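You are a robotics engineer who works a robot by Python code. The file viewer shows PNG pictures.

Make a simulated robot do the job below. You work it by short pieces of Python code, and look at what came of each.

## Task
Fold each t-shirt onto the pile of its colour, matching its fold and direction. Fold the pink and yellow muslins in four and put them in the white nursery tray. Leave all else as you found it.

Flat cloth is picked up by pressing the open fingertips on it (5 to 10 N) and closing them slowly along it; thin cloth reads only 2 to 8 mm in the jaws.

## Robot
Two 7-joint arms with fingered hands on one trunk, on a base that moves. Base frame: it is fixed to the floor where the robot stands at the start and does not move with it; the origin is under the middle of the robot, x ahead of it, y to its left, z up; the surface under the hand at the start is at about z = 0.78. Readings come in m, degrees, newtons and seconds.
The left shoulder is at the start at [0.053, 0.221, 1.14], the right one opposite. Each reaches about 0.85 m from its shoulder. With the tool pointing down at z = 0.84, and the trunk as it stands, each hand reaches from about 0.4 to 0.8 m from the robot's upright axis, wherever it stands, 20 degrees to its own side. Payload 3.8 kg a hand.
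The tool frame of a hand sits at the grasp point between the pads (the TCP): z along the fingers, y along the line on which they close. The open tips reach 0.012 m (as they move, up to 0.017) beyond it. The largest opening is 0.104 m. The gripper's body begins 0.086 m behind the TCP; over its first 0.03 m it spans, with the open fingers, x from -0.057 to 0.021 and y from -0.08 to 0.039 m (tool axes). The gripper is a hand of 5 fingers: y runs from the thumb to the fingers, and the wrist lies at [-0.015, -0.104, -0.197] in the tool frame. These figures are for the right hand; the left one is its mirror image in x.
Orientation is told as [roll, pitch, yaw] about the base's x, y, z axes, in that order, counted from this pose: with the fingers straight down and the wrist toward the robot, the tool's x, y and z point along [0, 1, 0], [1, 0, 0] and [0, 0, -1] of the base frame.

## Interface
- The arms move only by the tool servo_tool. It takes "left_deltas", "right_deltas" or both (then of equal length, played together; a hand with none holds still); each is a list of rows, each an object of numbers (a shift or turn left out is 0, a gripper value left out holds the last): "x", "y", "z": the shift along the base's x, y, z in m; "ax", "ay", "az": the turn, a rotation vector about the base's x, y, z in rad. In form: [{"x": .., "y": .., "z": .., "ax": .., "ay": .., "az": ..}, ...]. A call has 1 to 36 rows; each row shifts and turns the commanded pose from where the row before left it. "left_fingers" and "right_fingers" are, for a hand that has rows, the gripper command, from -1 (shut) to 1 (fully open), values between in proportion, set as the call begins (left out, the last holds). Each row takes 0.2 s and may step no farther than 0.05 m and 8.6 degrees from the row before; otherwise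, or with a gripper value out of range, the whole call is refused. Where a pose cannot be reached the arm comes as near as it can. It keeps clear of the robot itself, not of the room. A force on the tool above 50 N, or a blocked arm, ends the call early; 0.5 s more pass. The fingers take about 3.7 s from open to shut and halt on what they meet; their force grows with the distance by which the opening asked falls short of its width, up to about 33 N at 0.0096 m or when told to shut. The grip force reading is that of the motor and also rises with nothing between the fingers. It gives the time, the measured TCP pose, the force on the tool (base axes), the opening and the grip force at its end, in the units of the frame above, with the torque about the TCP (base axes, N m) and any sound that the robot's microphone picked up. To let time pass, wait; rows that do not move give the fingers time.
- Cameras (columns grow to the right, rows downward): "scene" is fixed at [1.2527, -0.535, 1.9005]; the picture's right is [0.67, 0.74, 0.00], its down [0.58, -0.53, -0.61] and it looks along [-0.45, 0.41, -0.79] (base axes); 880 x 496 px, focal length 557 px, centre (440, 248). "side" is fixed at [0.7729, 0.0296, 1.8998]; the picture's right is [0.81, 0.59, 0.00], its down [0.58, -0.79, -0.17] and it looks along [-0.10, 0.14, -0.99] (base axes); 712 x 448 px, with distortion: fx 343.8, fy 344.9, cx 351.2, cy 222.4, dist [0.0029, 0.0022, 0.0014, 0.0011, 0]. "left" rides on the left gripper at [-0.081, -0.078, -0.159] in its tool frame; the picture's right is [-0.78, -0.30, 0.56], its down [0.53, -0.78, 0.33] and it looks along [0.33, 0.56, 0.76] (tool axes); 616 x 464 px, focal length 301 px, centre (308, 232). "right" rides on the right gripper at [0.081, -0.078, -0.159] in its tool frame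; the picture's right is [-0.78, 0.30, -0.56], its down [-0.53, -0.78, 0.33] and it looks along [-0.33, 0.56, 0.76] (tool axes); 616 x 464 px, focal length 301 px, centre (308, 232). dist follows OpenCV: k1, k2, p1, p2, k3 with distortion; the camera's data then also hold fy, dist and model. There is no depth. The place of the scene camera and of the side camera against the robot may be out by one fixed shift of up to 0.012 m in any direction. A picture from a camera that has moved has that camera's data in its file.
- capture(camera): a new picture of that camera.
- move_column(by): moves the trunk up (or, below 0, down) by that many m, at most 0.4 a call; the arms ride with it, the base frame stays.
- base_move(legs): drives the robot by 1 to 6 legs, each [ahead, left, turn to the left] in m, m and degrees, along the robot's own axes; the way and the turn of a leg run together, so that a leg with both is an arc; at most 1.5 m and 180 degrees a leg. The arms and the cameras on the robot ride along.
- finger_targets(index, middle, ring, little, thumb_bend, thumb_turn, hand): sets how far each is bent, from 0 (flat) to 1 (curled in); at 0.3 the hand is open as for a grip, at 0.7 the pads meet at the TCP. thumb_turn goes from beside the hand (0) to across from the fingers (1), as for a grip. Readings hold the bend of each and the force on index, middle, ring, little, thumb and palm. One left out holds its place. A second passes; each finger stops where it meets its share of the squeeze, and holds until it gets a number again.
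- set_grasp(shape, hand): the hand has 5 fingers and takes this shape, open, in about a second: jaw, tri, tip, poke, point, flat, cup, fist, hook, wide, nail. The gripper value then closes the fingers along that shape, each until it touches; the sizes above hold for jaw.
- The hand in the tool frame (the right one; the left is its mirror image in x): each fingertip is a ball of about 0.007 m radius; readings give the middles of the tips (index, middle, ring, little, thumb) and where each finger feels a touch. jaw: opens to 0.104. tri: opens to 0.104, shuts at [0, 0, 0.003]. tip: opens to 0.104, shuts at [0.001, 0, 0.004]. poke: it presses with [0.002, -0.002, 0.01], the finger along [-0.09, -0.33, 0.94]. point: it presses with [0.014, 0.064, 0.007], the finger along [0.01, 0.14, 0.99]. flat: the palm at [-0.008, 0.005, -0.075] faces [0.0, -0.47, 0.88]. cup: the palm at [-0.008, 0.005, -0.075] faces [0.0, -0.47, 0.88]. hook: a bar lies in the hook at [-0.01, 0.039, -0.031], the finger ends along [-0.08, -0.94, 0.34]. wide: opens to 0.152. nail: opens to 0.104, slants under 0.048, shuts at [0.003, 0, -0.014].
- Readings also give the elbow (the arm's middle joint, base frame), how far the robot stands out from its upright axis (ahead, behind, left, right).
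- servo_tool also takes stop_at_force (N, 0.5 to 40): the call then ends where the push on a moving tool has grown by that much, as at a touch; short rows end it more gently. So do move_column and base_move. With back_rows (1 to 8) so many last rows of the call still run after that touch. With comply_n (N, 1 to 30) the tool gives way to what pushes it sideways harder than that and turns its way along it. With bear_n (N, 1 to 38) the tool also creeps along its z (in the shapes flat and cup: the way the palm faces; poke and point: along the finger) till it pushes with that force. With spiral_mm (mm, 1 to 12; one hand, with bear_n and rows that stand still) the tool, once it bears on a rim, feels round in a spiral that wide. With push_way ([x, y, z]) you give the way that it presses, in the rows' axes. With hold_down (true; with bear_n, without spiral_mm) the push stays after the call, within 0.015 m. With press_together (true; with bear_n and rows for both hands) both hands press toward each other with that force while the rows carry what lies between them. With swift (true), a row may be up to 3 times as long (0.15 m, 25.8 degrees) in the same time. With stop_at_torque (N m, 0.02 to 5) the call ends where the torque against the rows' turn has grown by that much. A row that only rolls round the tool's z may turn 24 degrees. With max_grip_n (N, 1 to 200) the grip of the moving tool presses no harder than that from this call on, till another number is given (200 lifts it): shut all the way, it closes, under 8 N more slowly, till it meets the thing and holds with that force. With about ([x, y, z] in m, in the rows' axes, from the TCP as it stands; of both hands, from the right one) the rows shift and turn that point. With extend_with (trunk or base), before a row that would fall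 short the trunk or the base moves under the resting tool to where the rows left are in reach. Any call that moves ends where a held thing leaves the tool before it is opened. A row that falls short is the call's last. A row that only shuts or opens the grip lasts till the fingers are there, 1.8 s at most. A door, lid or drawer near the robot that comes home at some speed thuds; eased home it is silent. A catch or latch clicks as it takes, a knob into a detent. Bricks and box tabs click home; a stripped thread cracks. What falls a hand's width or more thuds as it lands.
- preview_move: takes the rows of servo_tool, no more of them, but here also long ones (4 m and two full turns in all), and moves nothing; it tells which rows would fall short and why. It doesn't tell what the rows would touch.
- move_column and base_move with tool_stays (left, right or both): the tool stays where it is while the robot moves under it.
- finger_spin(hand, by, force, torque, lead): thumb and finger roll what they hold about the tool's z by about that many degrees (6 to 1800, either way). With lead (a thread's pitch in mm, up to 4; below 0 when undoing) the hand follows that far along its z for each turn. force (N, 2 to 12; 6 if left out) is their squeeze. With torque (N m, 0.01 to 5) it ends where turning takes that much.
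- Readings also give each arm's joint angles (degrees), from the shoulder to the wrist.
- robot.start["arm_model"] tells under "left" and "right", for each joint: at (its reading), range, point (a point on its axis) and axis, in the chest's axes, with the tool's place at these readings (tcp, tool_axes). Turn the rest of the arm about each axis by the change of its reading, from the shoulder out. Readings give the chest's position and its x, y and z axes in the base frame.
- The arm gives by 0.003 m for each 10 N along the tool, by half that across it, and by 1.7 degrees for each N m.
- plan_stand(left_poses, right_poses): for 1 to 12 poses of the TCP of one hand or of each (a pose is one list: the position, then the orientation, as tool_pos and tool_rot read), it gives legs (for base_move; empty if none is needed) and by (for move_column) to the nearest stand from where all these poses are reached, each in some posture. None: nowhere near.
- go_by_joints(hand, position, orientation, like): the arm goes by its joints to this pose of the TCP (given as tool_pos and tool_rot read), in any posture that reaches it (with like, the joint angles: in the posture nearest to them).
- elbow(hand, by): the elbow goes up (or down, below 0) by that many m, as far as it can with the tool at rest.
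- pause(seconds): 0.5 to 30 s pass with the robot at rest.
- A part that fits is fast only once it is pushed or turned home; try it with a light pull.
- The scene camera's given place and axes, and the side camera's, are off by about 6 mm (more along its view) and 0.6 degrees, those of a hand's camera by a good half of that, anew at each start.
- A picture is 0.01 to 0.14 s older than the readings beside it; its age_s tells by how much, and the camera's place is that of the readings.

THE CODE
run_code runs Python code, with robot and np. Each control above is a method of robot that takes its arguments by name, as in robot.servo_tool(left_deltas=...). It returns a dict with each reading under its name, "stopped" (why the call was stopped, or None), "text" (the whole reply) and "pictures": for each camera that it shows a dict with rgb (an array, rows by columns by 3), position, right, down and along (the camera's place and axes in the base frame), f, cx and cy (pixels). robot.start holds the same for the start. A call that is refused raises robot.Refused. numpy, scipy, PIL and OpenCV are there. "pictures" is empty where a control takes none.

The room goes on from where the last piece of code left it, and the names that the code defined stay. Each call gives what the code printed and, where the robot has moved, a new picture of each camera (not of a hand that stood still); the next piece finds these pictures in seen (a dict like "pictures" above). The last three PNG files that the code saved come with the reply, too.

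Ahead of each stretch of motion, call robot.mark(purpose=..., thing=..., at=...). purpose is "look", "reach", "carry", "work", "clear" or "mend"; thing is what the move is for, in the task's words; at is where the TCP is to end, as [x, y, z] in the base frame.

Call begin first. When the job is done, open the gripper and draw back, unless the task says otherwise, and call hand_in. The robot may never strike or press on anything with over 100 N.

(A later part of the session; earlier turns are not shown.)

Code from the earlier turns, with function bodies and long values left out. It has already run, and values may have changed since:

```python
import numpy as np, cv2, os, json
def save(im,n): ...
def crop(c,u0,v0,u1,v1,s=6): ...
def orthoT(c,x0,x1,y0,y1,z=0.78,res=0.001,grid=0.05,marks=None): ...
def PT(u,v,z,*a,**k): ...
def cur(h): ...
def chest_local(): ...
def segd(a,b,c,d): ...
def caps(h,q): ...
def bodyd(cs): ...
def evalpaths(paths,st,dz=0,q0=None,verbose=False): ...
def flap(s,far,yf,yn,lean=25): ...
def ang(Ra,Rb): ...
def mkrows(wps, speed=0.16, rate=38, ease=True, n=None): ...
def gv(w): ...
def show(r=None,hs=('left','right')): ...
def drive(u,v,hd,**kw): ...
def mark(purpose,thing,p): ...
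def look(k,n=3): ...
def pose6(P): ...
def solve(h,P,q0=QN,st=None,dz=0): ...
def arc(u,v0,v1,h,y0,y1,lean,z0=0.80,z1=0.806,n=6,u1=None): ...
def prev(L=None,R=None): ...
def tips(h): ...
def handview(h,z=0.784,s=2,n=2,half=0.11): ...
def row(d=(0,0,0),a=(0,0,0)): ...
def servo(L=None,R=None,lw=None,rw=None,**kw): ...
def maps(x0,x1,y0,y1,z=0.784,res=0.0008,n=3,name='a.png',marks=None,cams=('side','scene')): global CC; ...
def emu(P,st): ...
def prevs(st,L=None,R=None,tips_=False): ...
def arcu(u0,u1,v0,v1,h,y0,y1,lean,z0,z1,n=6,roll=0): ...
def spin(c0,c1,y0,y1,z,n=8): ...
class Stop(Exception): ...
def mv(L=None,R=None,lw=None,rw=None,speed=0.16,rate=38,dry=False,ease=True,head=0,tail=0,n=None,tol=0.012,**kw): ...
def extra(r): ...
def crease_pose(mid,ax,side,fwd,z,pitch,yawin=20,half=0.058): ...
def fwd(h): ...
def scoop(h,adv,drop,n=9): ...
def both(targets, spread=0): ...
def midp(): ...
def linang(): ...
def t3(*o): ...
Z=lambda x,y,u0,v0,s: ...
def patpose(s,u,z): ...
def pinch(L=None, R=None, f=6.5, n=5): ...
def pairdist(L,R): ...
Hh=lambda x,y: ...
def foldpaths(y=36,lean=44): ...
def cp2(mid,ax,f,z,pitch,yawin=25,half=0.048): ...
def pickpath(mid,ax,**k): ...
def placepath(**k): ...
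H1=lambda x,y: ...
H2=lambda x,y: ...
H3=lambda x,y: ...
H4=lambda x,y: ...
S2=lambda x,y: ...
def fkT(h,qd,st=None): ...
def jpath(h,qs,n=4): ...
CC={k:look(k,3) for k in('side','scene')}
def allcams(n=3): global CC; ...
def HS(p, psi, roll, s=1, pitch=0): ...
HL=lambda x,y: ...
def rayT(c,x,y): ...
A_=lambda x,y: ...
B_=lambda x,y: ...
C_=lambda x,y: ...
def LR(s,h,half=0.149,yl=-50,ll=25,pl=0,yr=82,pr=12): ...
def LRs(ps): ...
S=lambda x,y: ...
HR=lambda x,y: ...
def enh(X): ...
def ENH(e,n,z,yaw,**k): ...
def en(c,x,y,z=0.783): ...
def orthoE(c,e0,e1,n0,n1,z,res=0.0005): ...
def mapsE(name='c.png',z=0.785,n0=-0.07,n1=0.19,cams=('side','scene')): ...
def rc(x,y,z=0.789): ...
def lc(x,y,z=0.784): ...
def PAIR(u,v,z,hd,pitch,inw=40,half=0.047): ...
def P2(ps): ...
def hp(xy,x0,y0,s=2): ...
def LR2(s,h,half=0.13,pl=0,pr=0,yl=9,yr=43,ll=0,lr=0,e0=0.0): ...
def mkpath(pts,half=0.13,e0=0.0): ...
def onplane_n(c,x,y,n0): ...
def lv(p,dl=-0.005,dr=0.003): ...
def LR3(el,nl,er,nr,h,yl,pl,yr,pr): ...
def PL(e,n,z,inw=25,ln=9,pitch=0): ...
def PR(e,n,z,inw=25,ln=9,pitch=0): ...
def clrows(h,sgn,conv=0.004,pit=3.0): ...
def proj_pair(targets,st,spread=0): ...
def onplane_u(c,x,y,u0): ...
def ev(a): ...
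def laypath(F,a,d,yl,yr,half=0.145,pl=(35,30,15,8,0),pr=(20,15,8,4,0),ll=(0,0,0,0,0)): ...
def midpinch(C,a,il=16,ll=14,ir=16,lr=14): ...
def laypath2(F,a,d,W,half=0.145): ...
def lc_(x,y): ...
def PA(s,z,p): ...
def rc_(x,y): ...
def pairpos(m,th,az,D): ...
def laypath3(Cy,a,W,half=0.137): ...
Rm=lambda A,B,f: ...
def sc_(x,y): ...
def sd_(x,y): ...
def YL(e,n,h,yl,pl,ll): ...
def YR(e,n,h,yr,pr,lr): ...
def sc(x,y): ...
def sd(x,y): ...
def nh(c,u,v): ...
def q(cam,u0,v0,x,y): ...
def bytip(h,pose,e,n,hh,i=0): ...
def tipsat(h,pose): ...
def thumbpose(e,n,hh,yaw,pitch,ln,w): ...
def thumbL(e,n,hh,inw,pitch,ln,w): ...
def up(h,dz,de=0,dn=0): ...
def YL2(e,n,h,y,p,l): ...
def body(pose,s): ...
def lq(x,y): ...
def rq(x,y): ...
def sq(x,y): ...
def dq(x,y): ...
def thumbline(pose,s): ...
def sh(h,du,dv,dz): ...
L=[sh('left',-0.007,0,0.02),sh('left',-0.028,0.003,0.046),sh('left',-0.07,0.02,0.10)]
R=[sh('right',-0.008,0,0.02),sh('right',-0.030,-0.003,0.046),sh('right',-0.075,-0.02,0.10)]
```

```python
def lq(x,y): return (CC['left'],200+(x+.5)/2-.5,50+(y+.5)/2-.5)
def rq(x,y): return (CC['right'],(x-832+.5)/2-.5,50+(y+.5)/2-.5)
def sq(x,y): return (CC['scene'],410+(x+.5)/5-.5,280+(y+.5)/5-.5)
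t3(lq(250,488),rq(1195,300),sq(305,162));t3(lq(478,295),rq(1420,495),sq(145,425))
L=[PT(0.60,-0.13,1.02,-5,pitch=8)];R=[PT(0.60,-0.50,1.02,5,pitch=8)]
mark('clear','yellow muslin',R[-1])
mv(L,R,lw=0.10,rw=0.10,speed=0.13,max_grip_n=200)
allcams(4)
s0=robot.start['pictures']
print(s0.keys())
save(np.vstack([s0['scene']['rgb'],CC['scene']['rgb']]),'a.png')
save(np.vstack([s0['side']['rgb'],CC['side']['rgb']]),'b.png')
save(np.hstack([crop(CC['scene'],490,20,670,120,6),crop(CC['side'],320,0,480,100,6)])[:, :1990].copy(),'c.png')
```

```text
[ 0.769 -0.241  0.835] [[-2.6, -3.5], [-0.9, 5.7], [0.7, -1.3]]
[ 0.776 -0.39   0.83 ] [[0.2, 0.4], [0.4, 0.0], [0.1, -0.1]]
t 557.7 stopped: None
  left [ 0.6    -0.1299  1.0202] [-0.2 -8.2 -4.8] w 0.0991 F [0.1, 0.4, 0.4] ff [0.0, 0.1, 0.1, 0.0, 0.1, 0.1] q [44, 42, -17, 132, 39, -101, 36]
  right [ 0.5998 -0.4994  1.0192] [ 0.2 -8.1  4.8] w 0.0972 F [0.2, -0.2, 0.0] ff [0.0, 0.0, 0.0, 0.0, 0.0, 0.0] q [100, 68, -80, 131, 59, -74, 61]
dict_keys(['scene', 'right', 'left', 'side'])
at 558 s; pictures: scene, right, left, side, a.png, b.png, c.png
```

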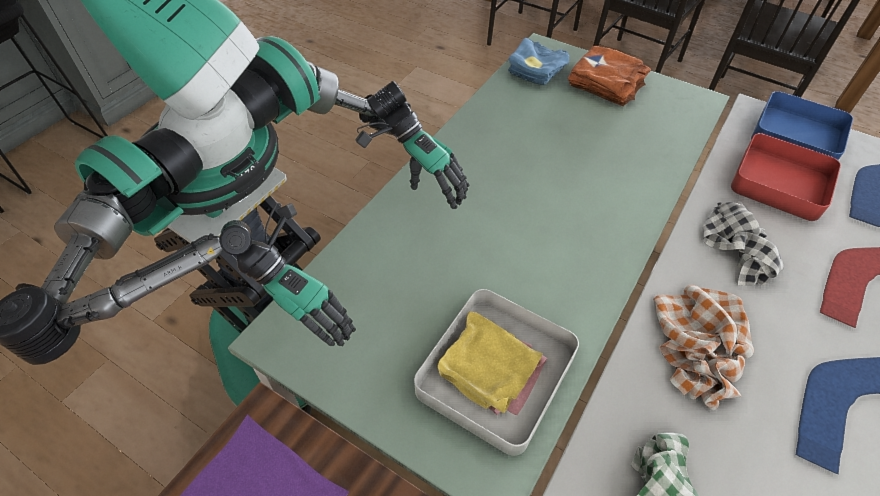

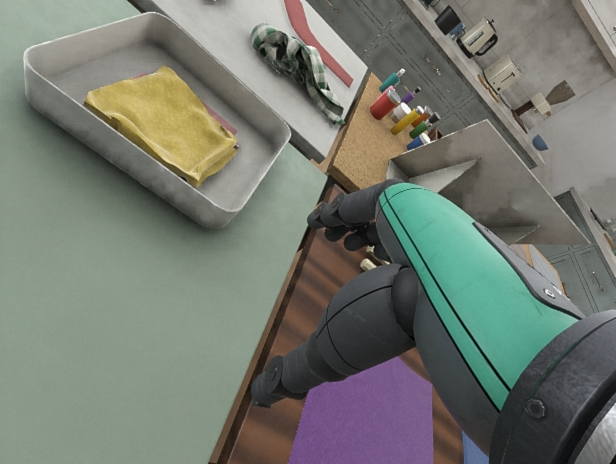

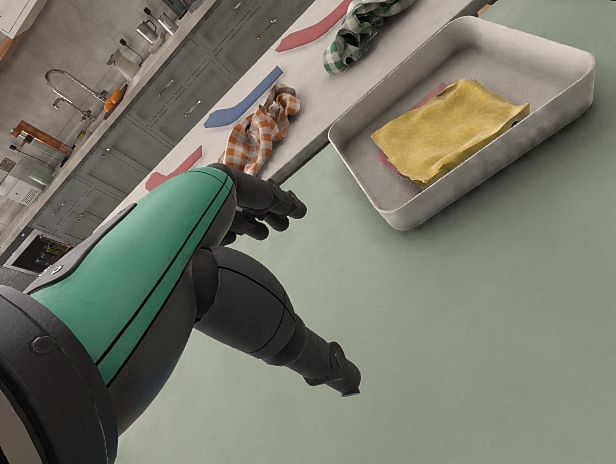

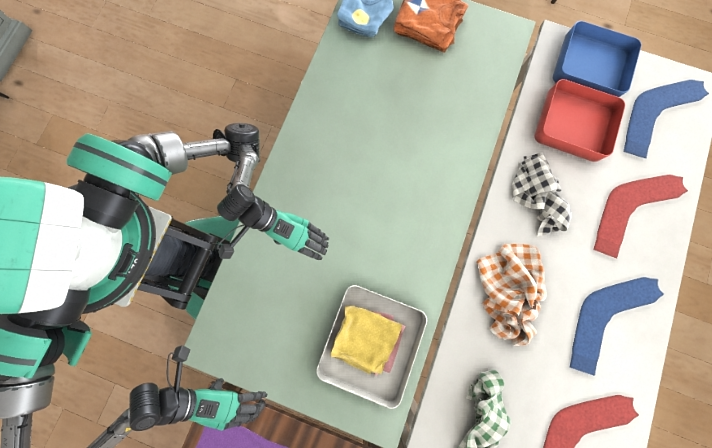

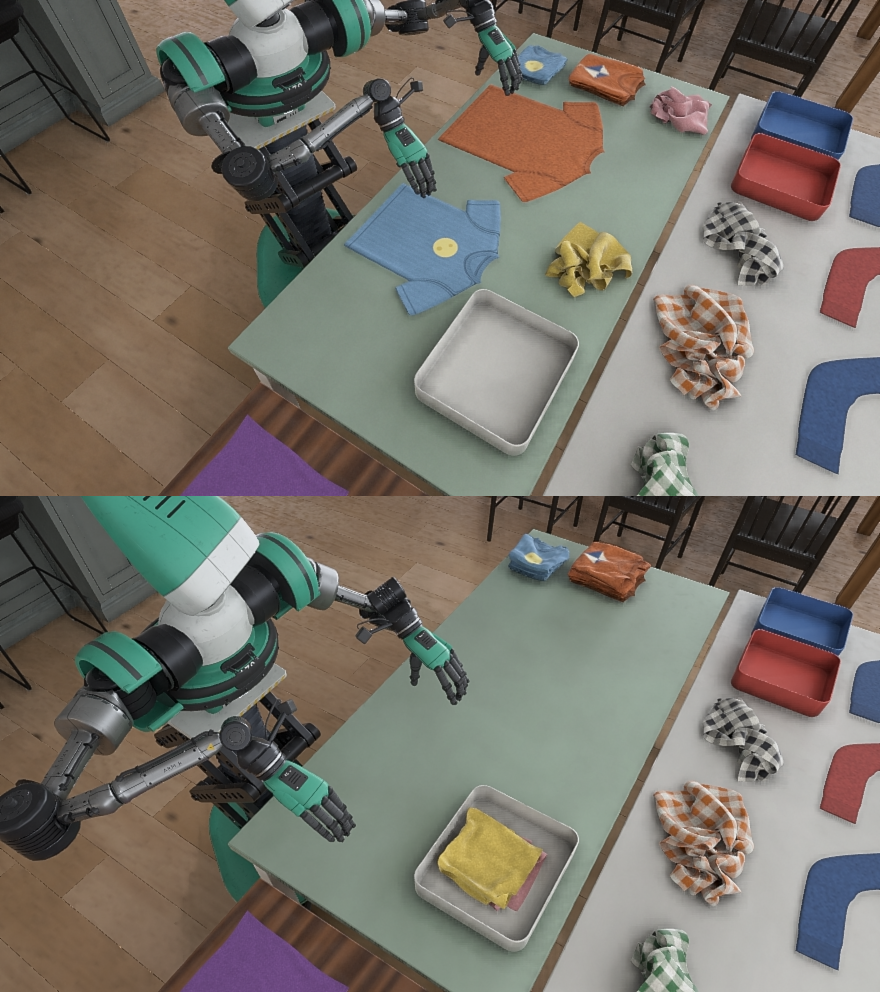

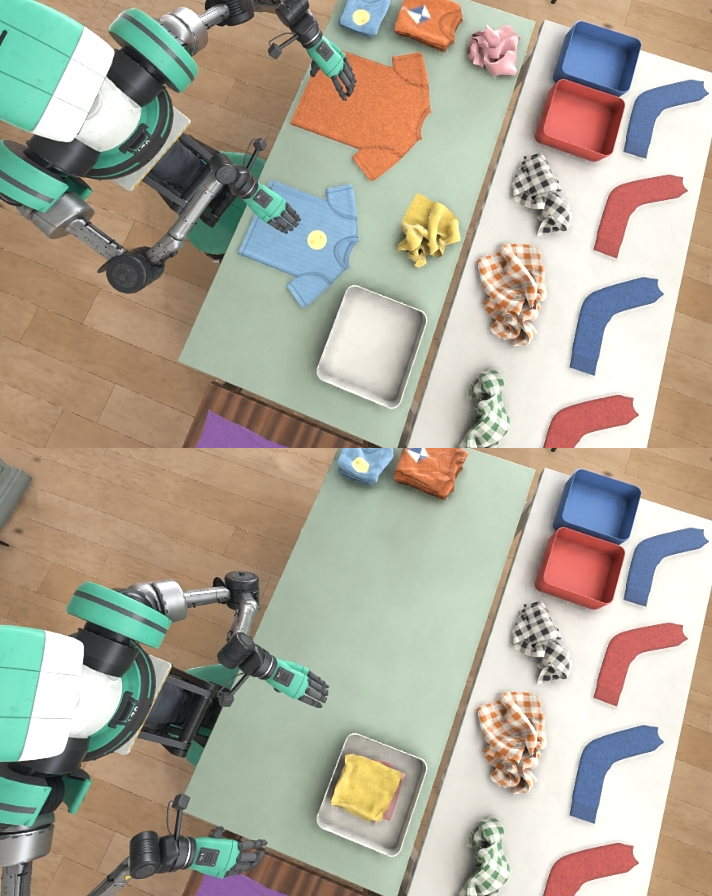

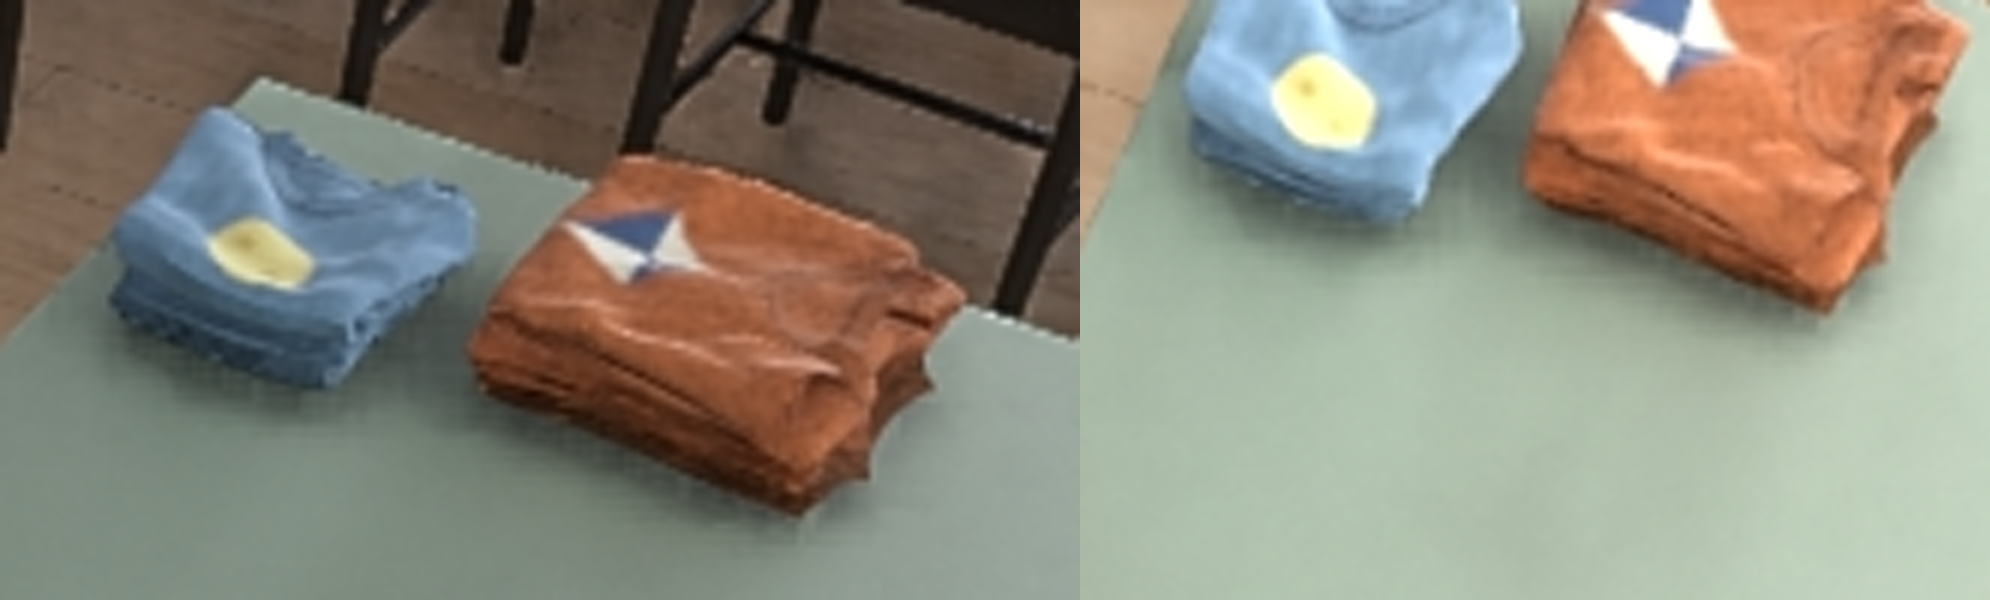

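Request:
hand_in()

```text
Handed in.
```

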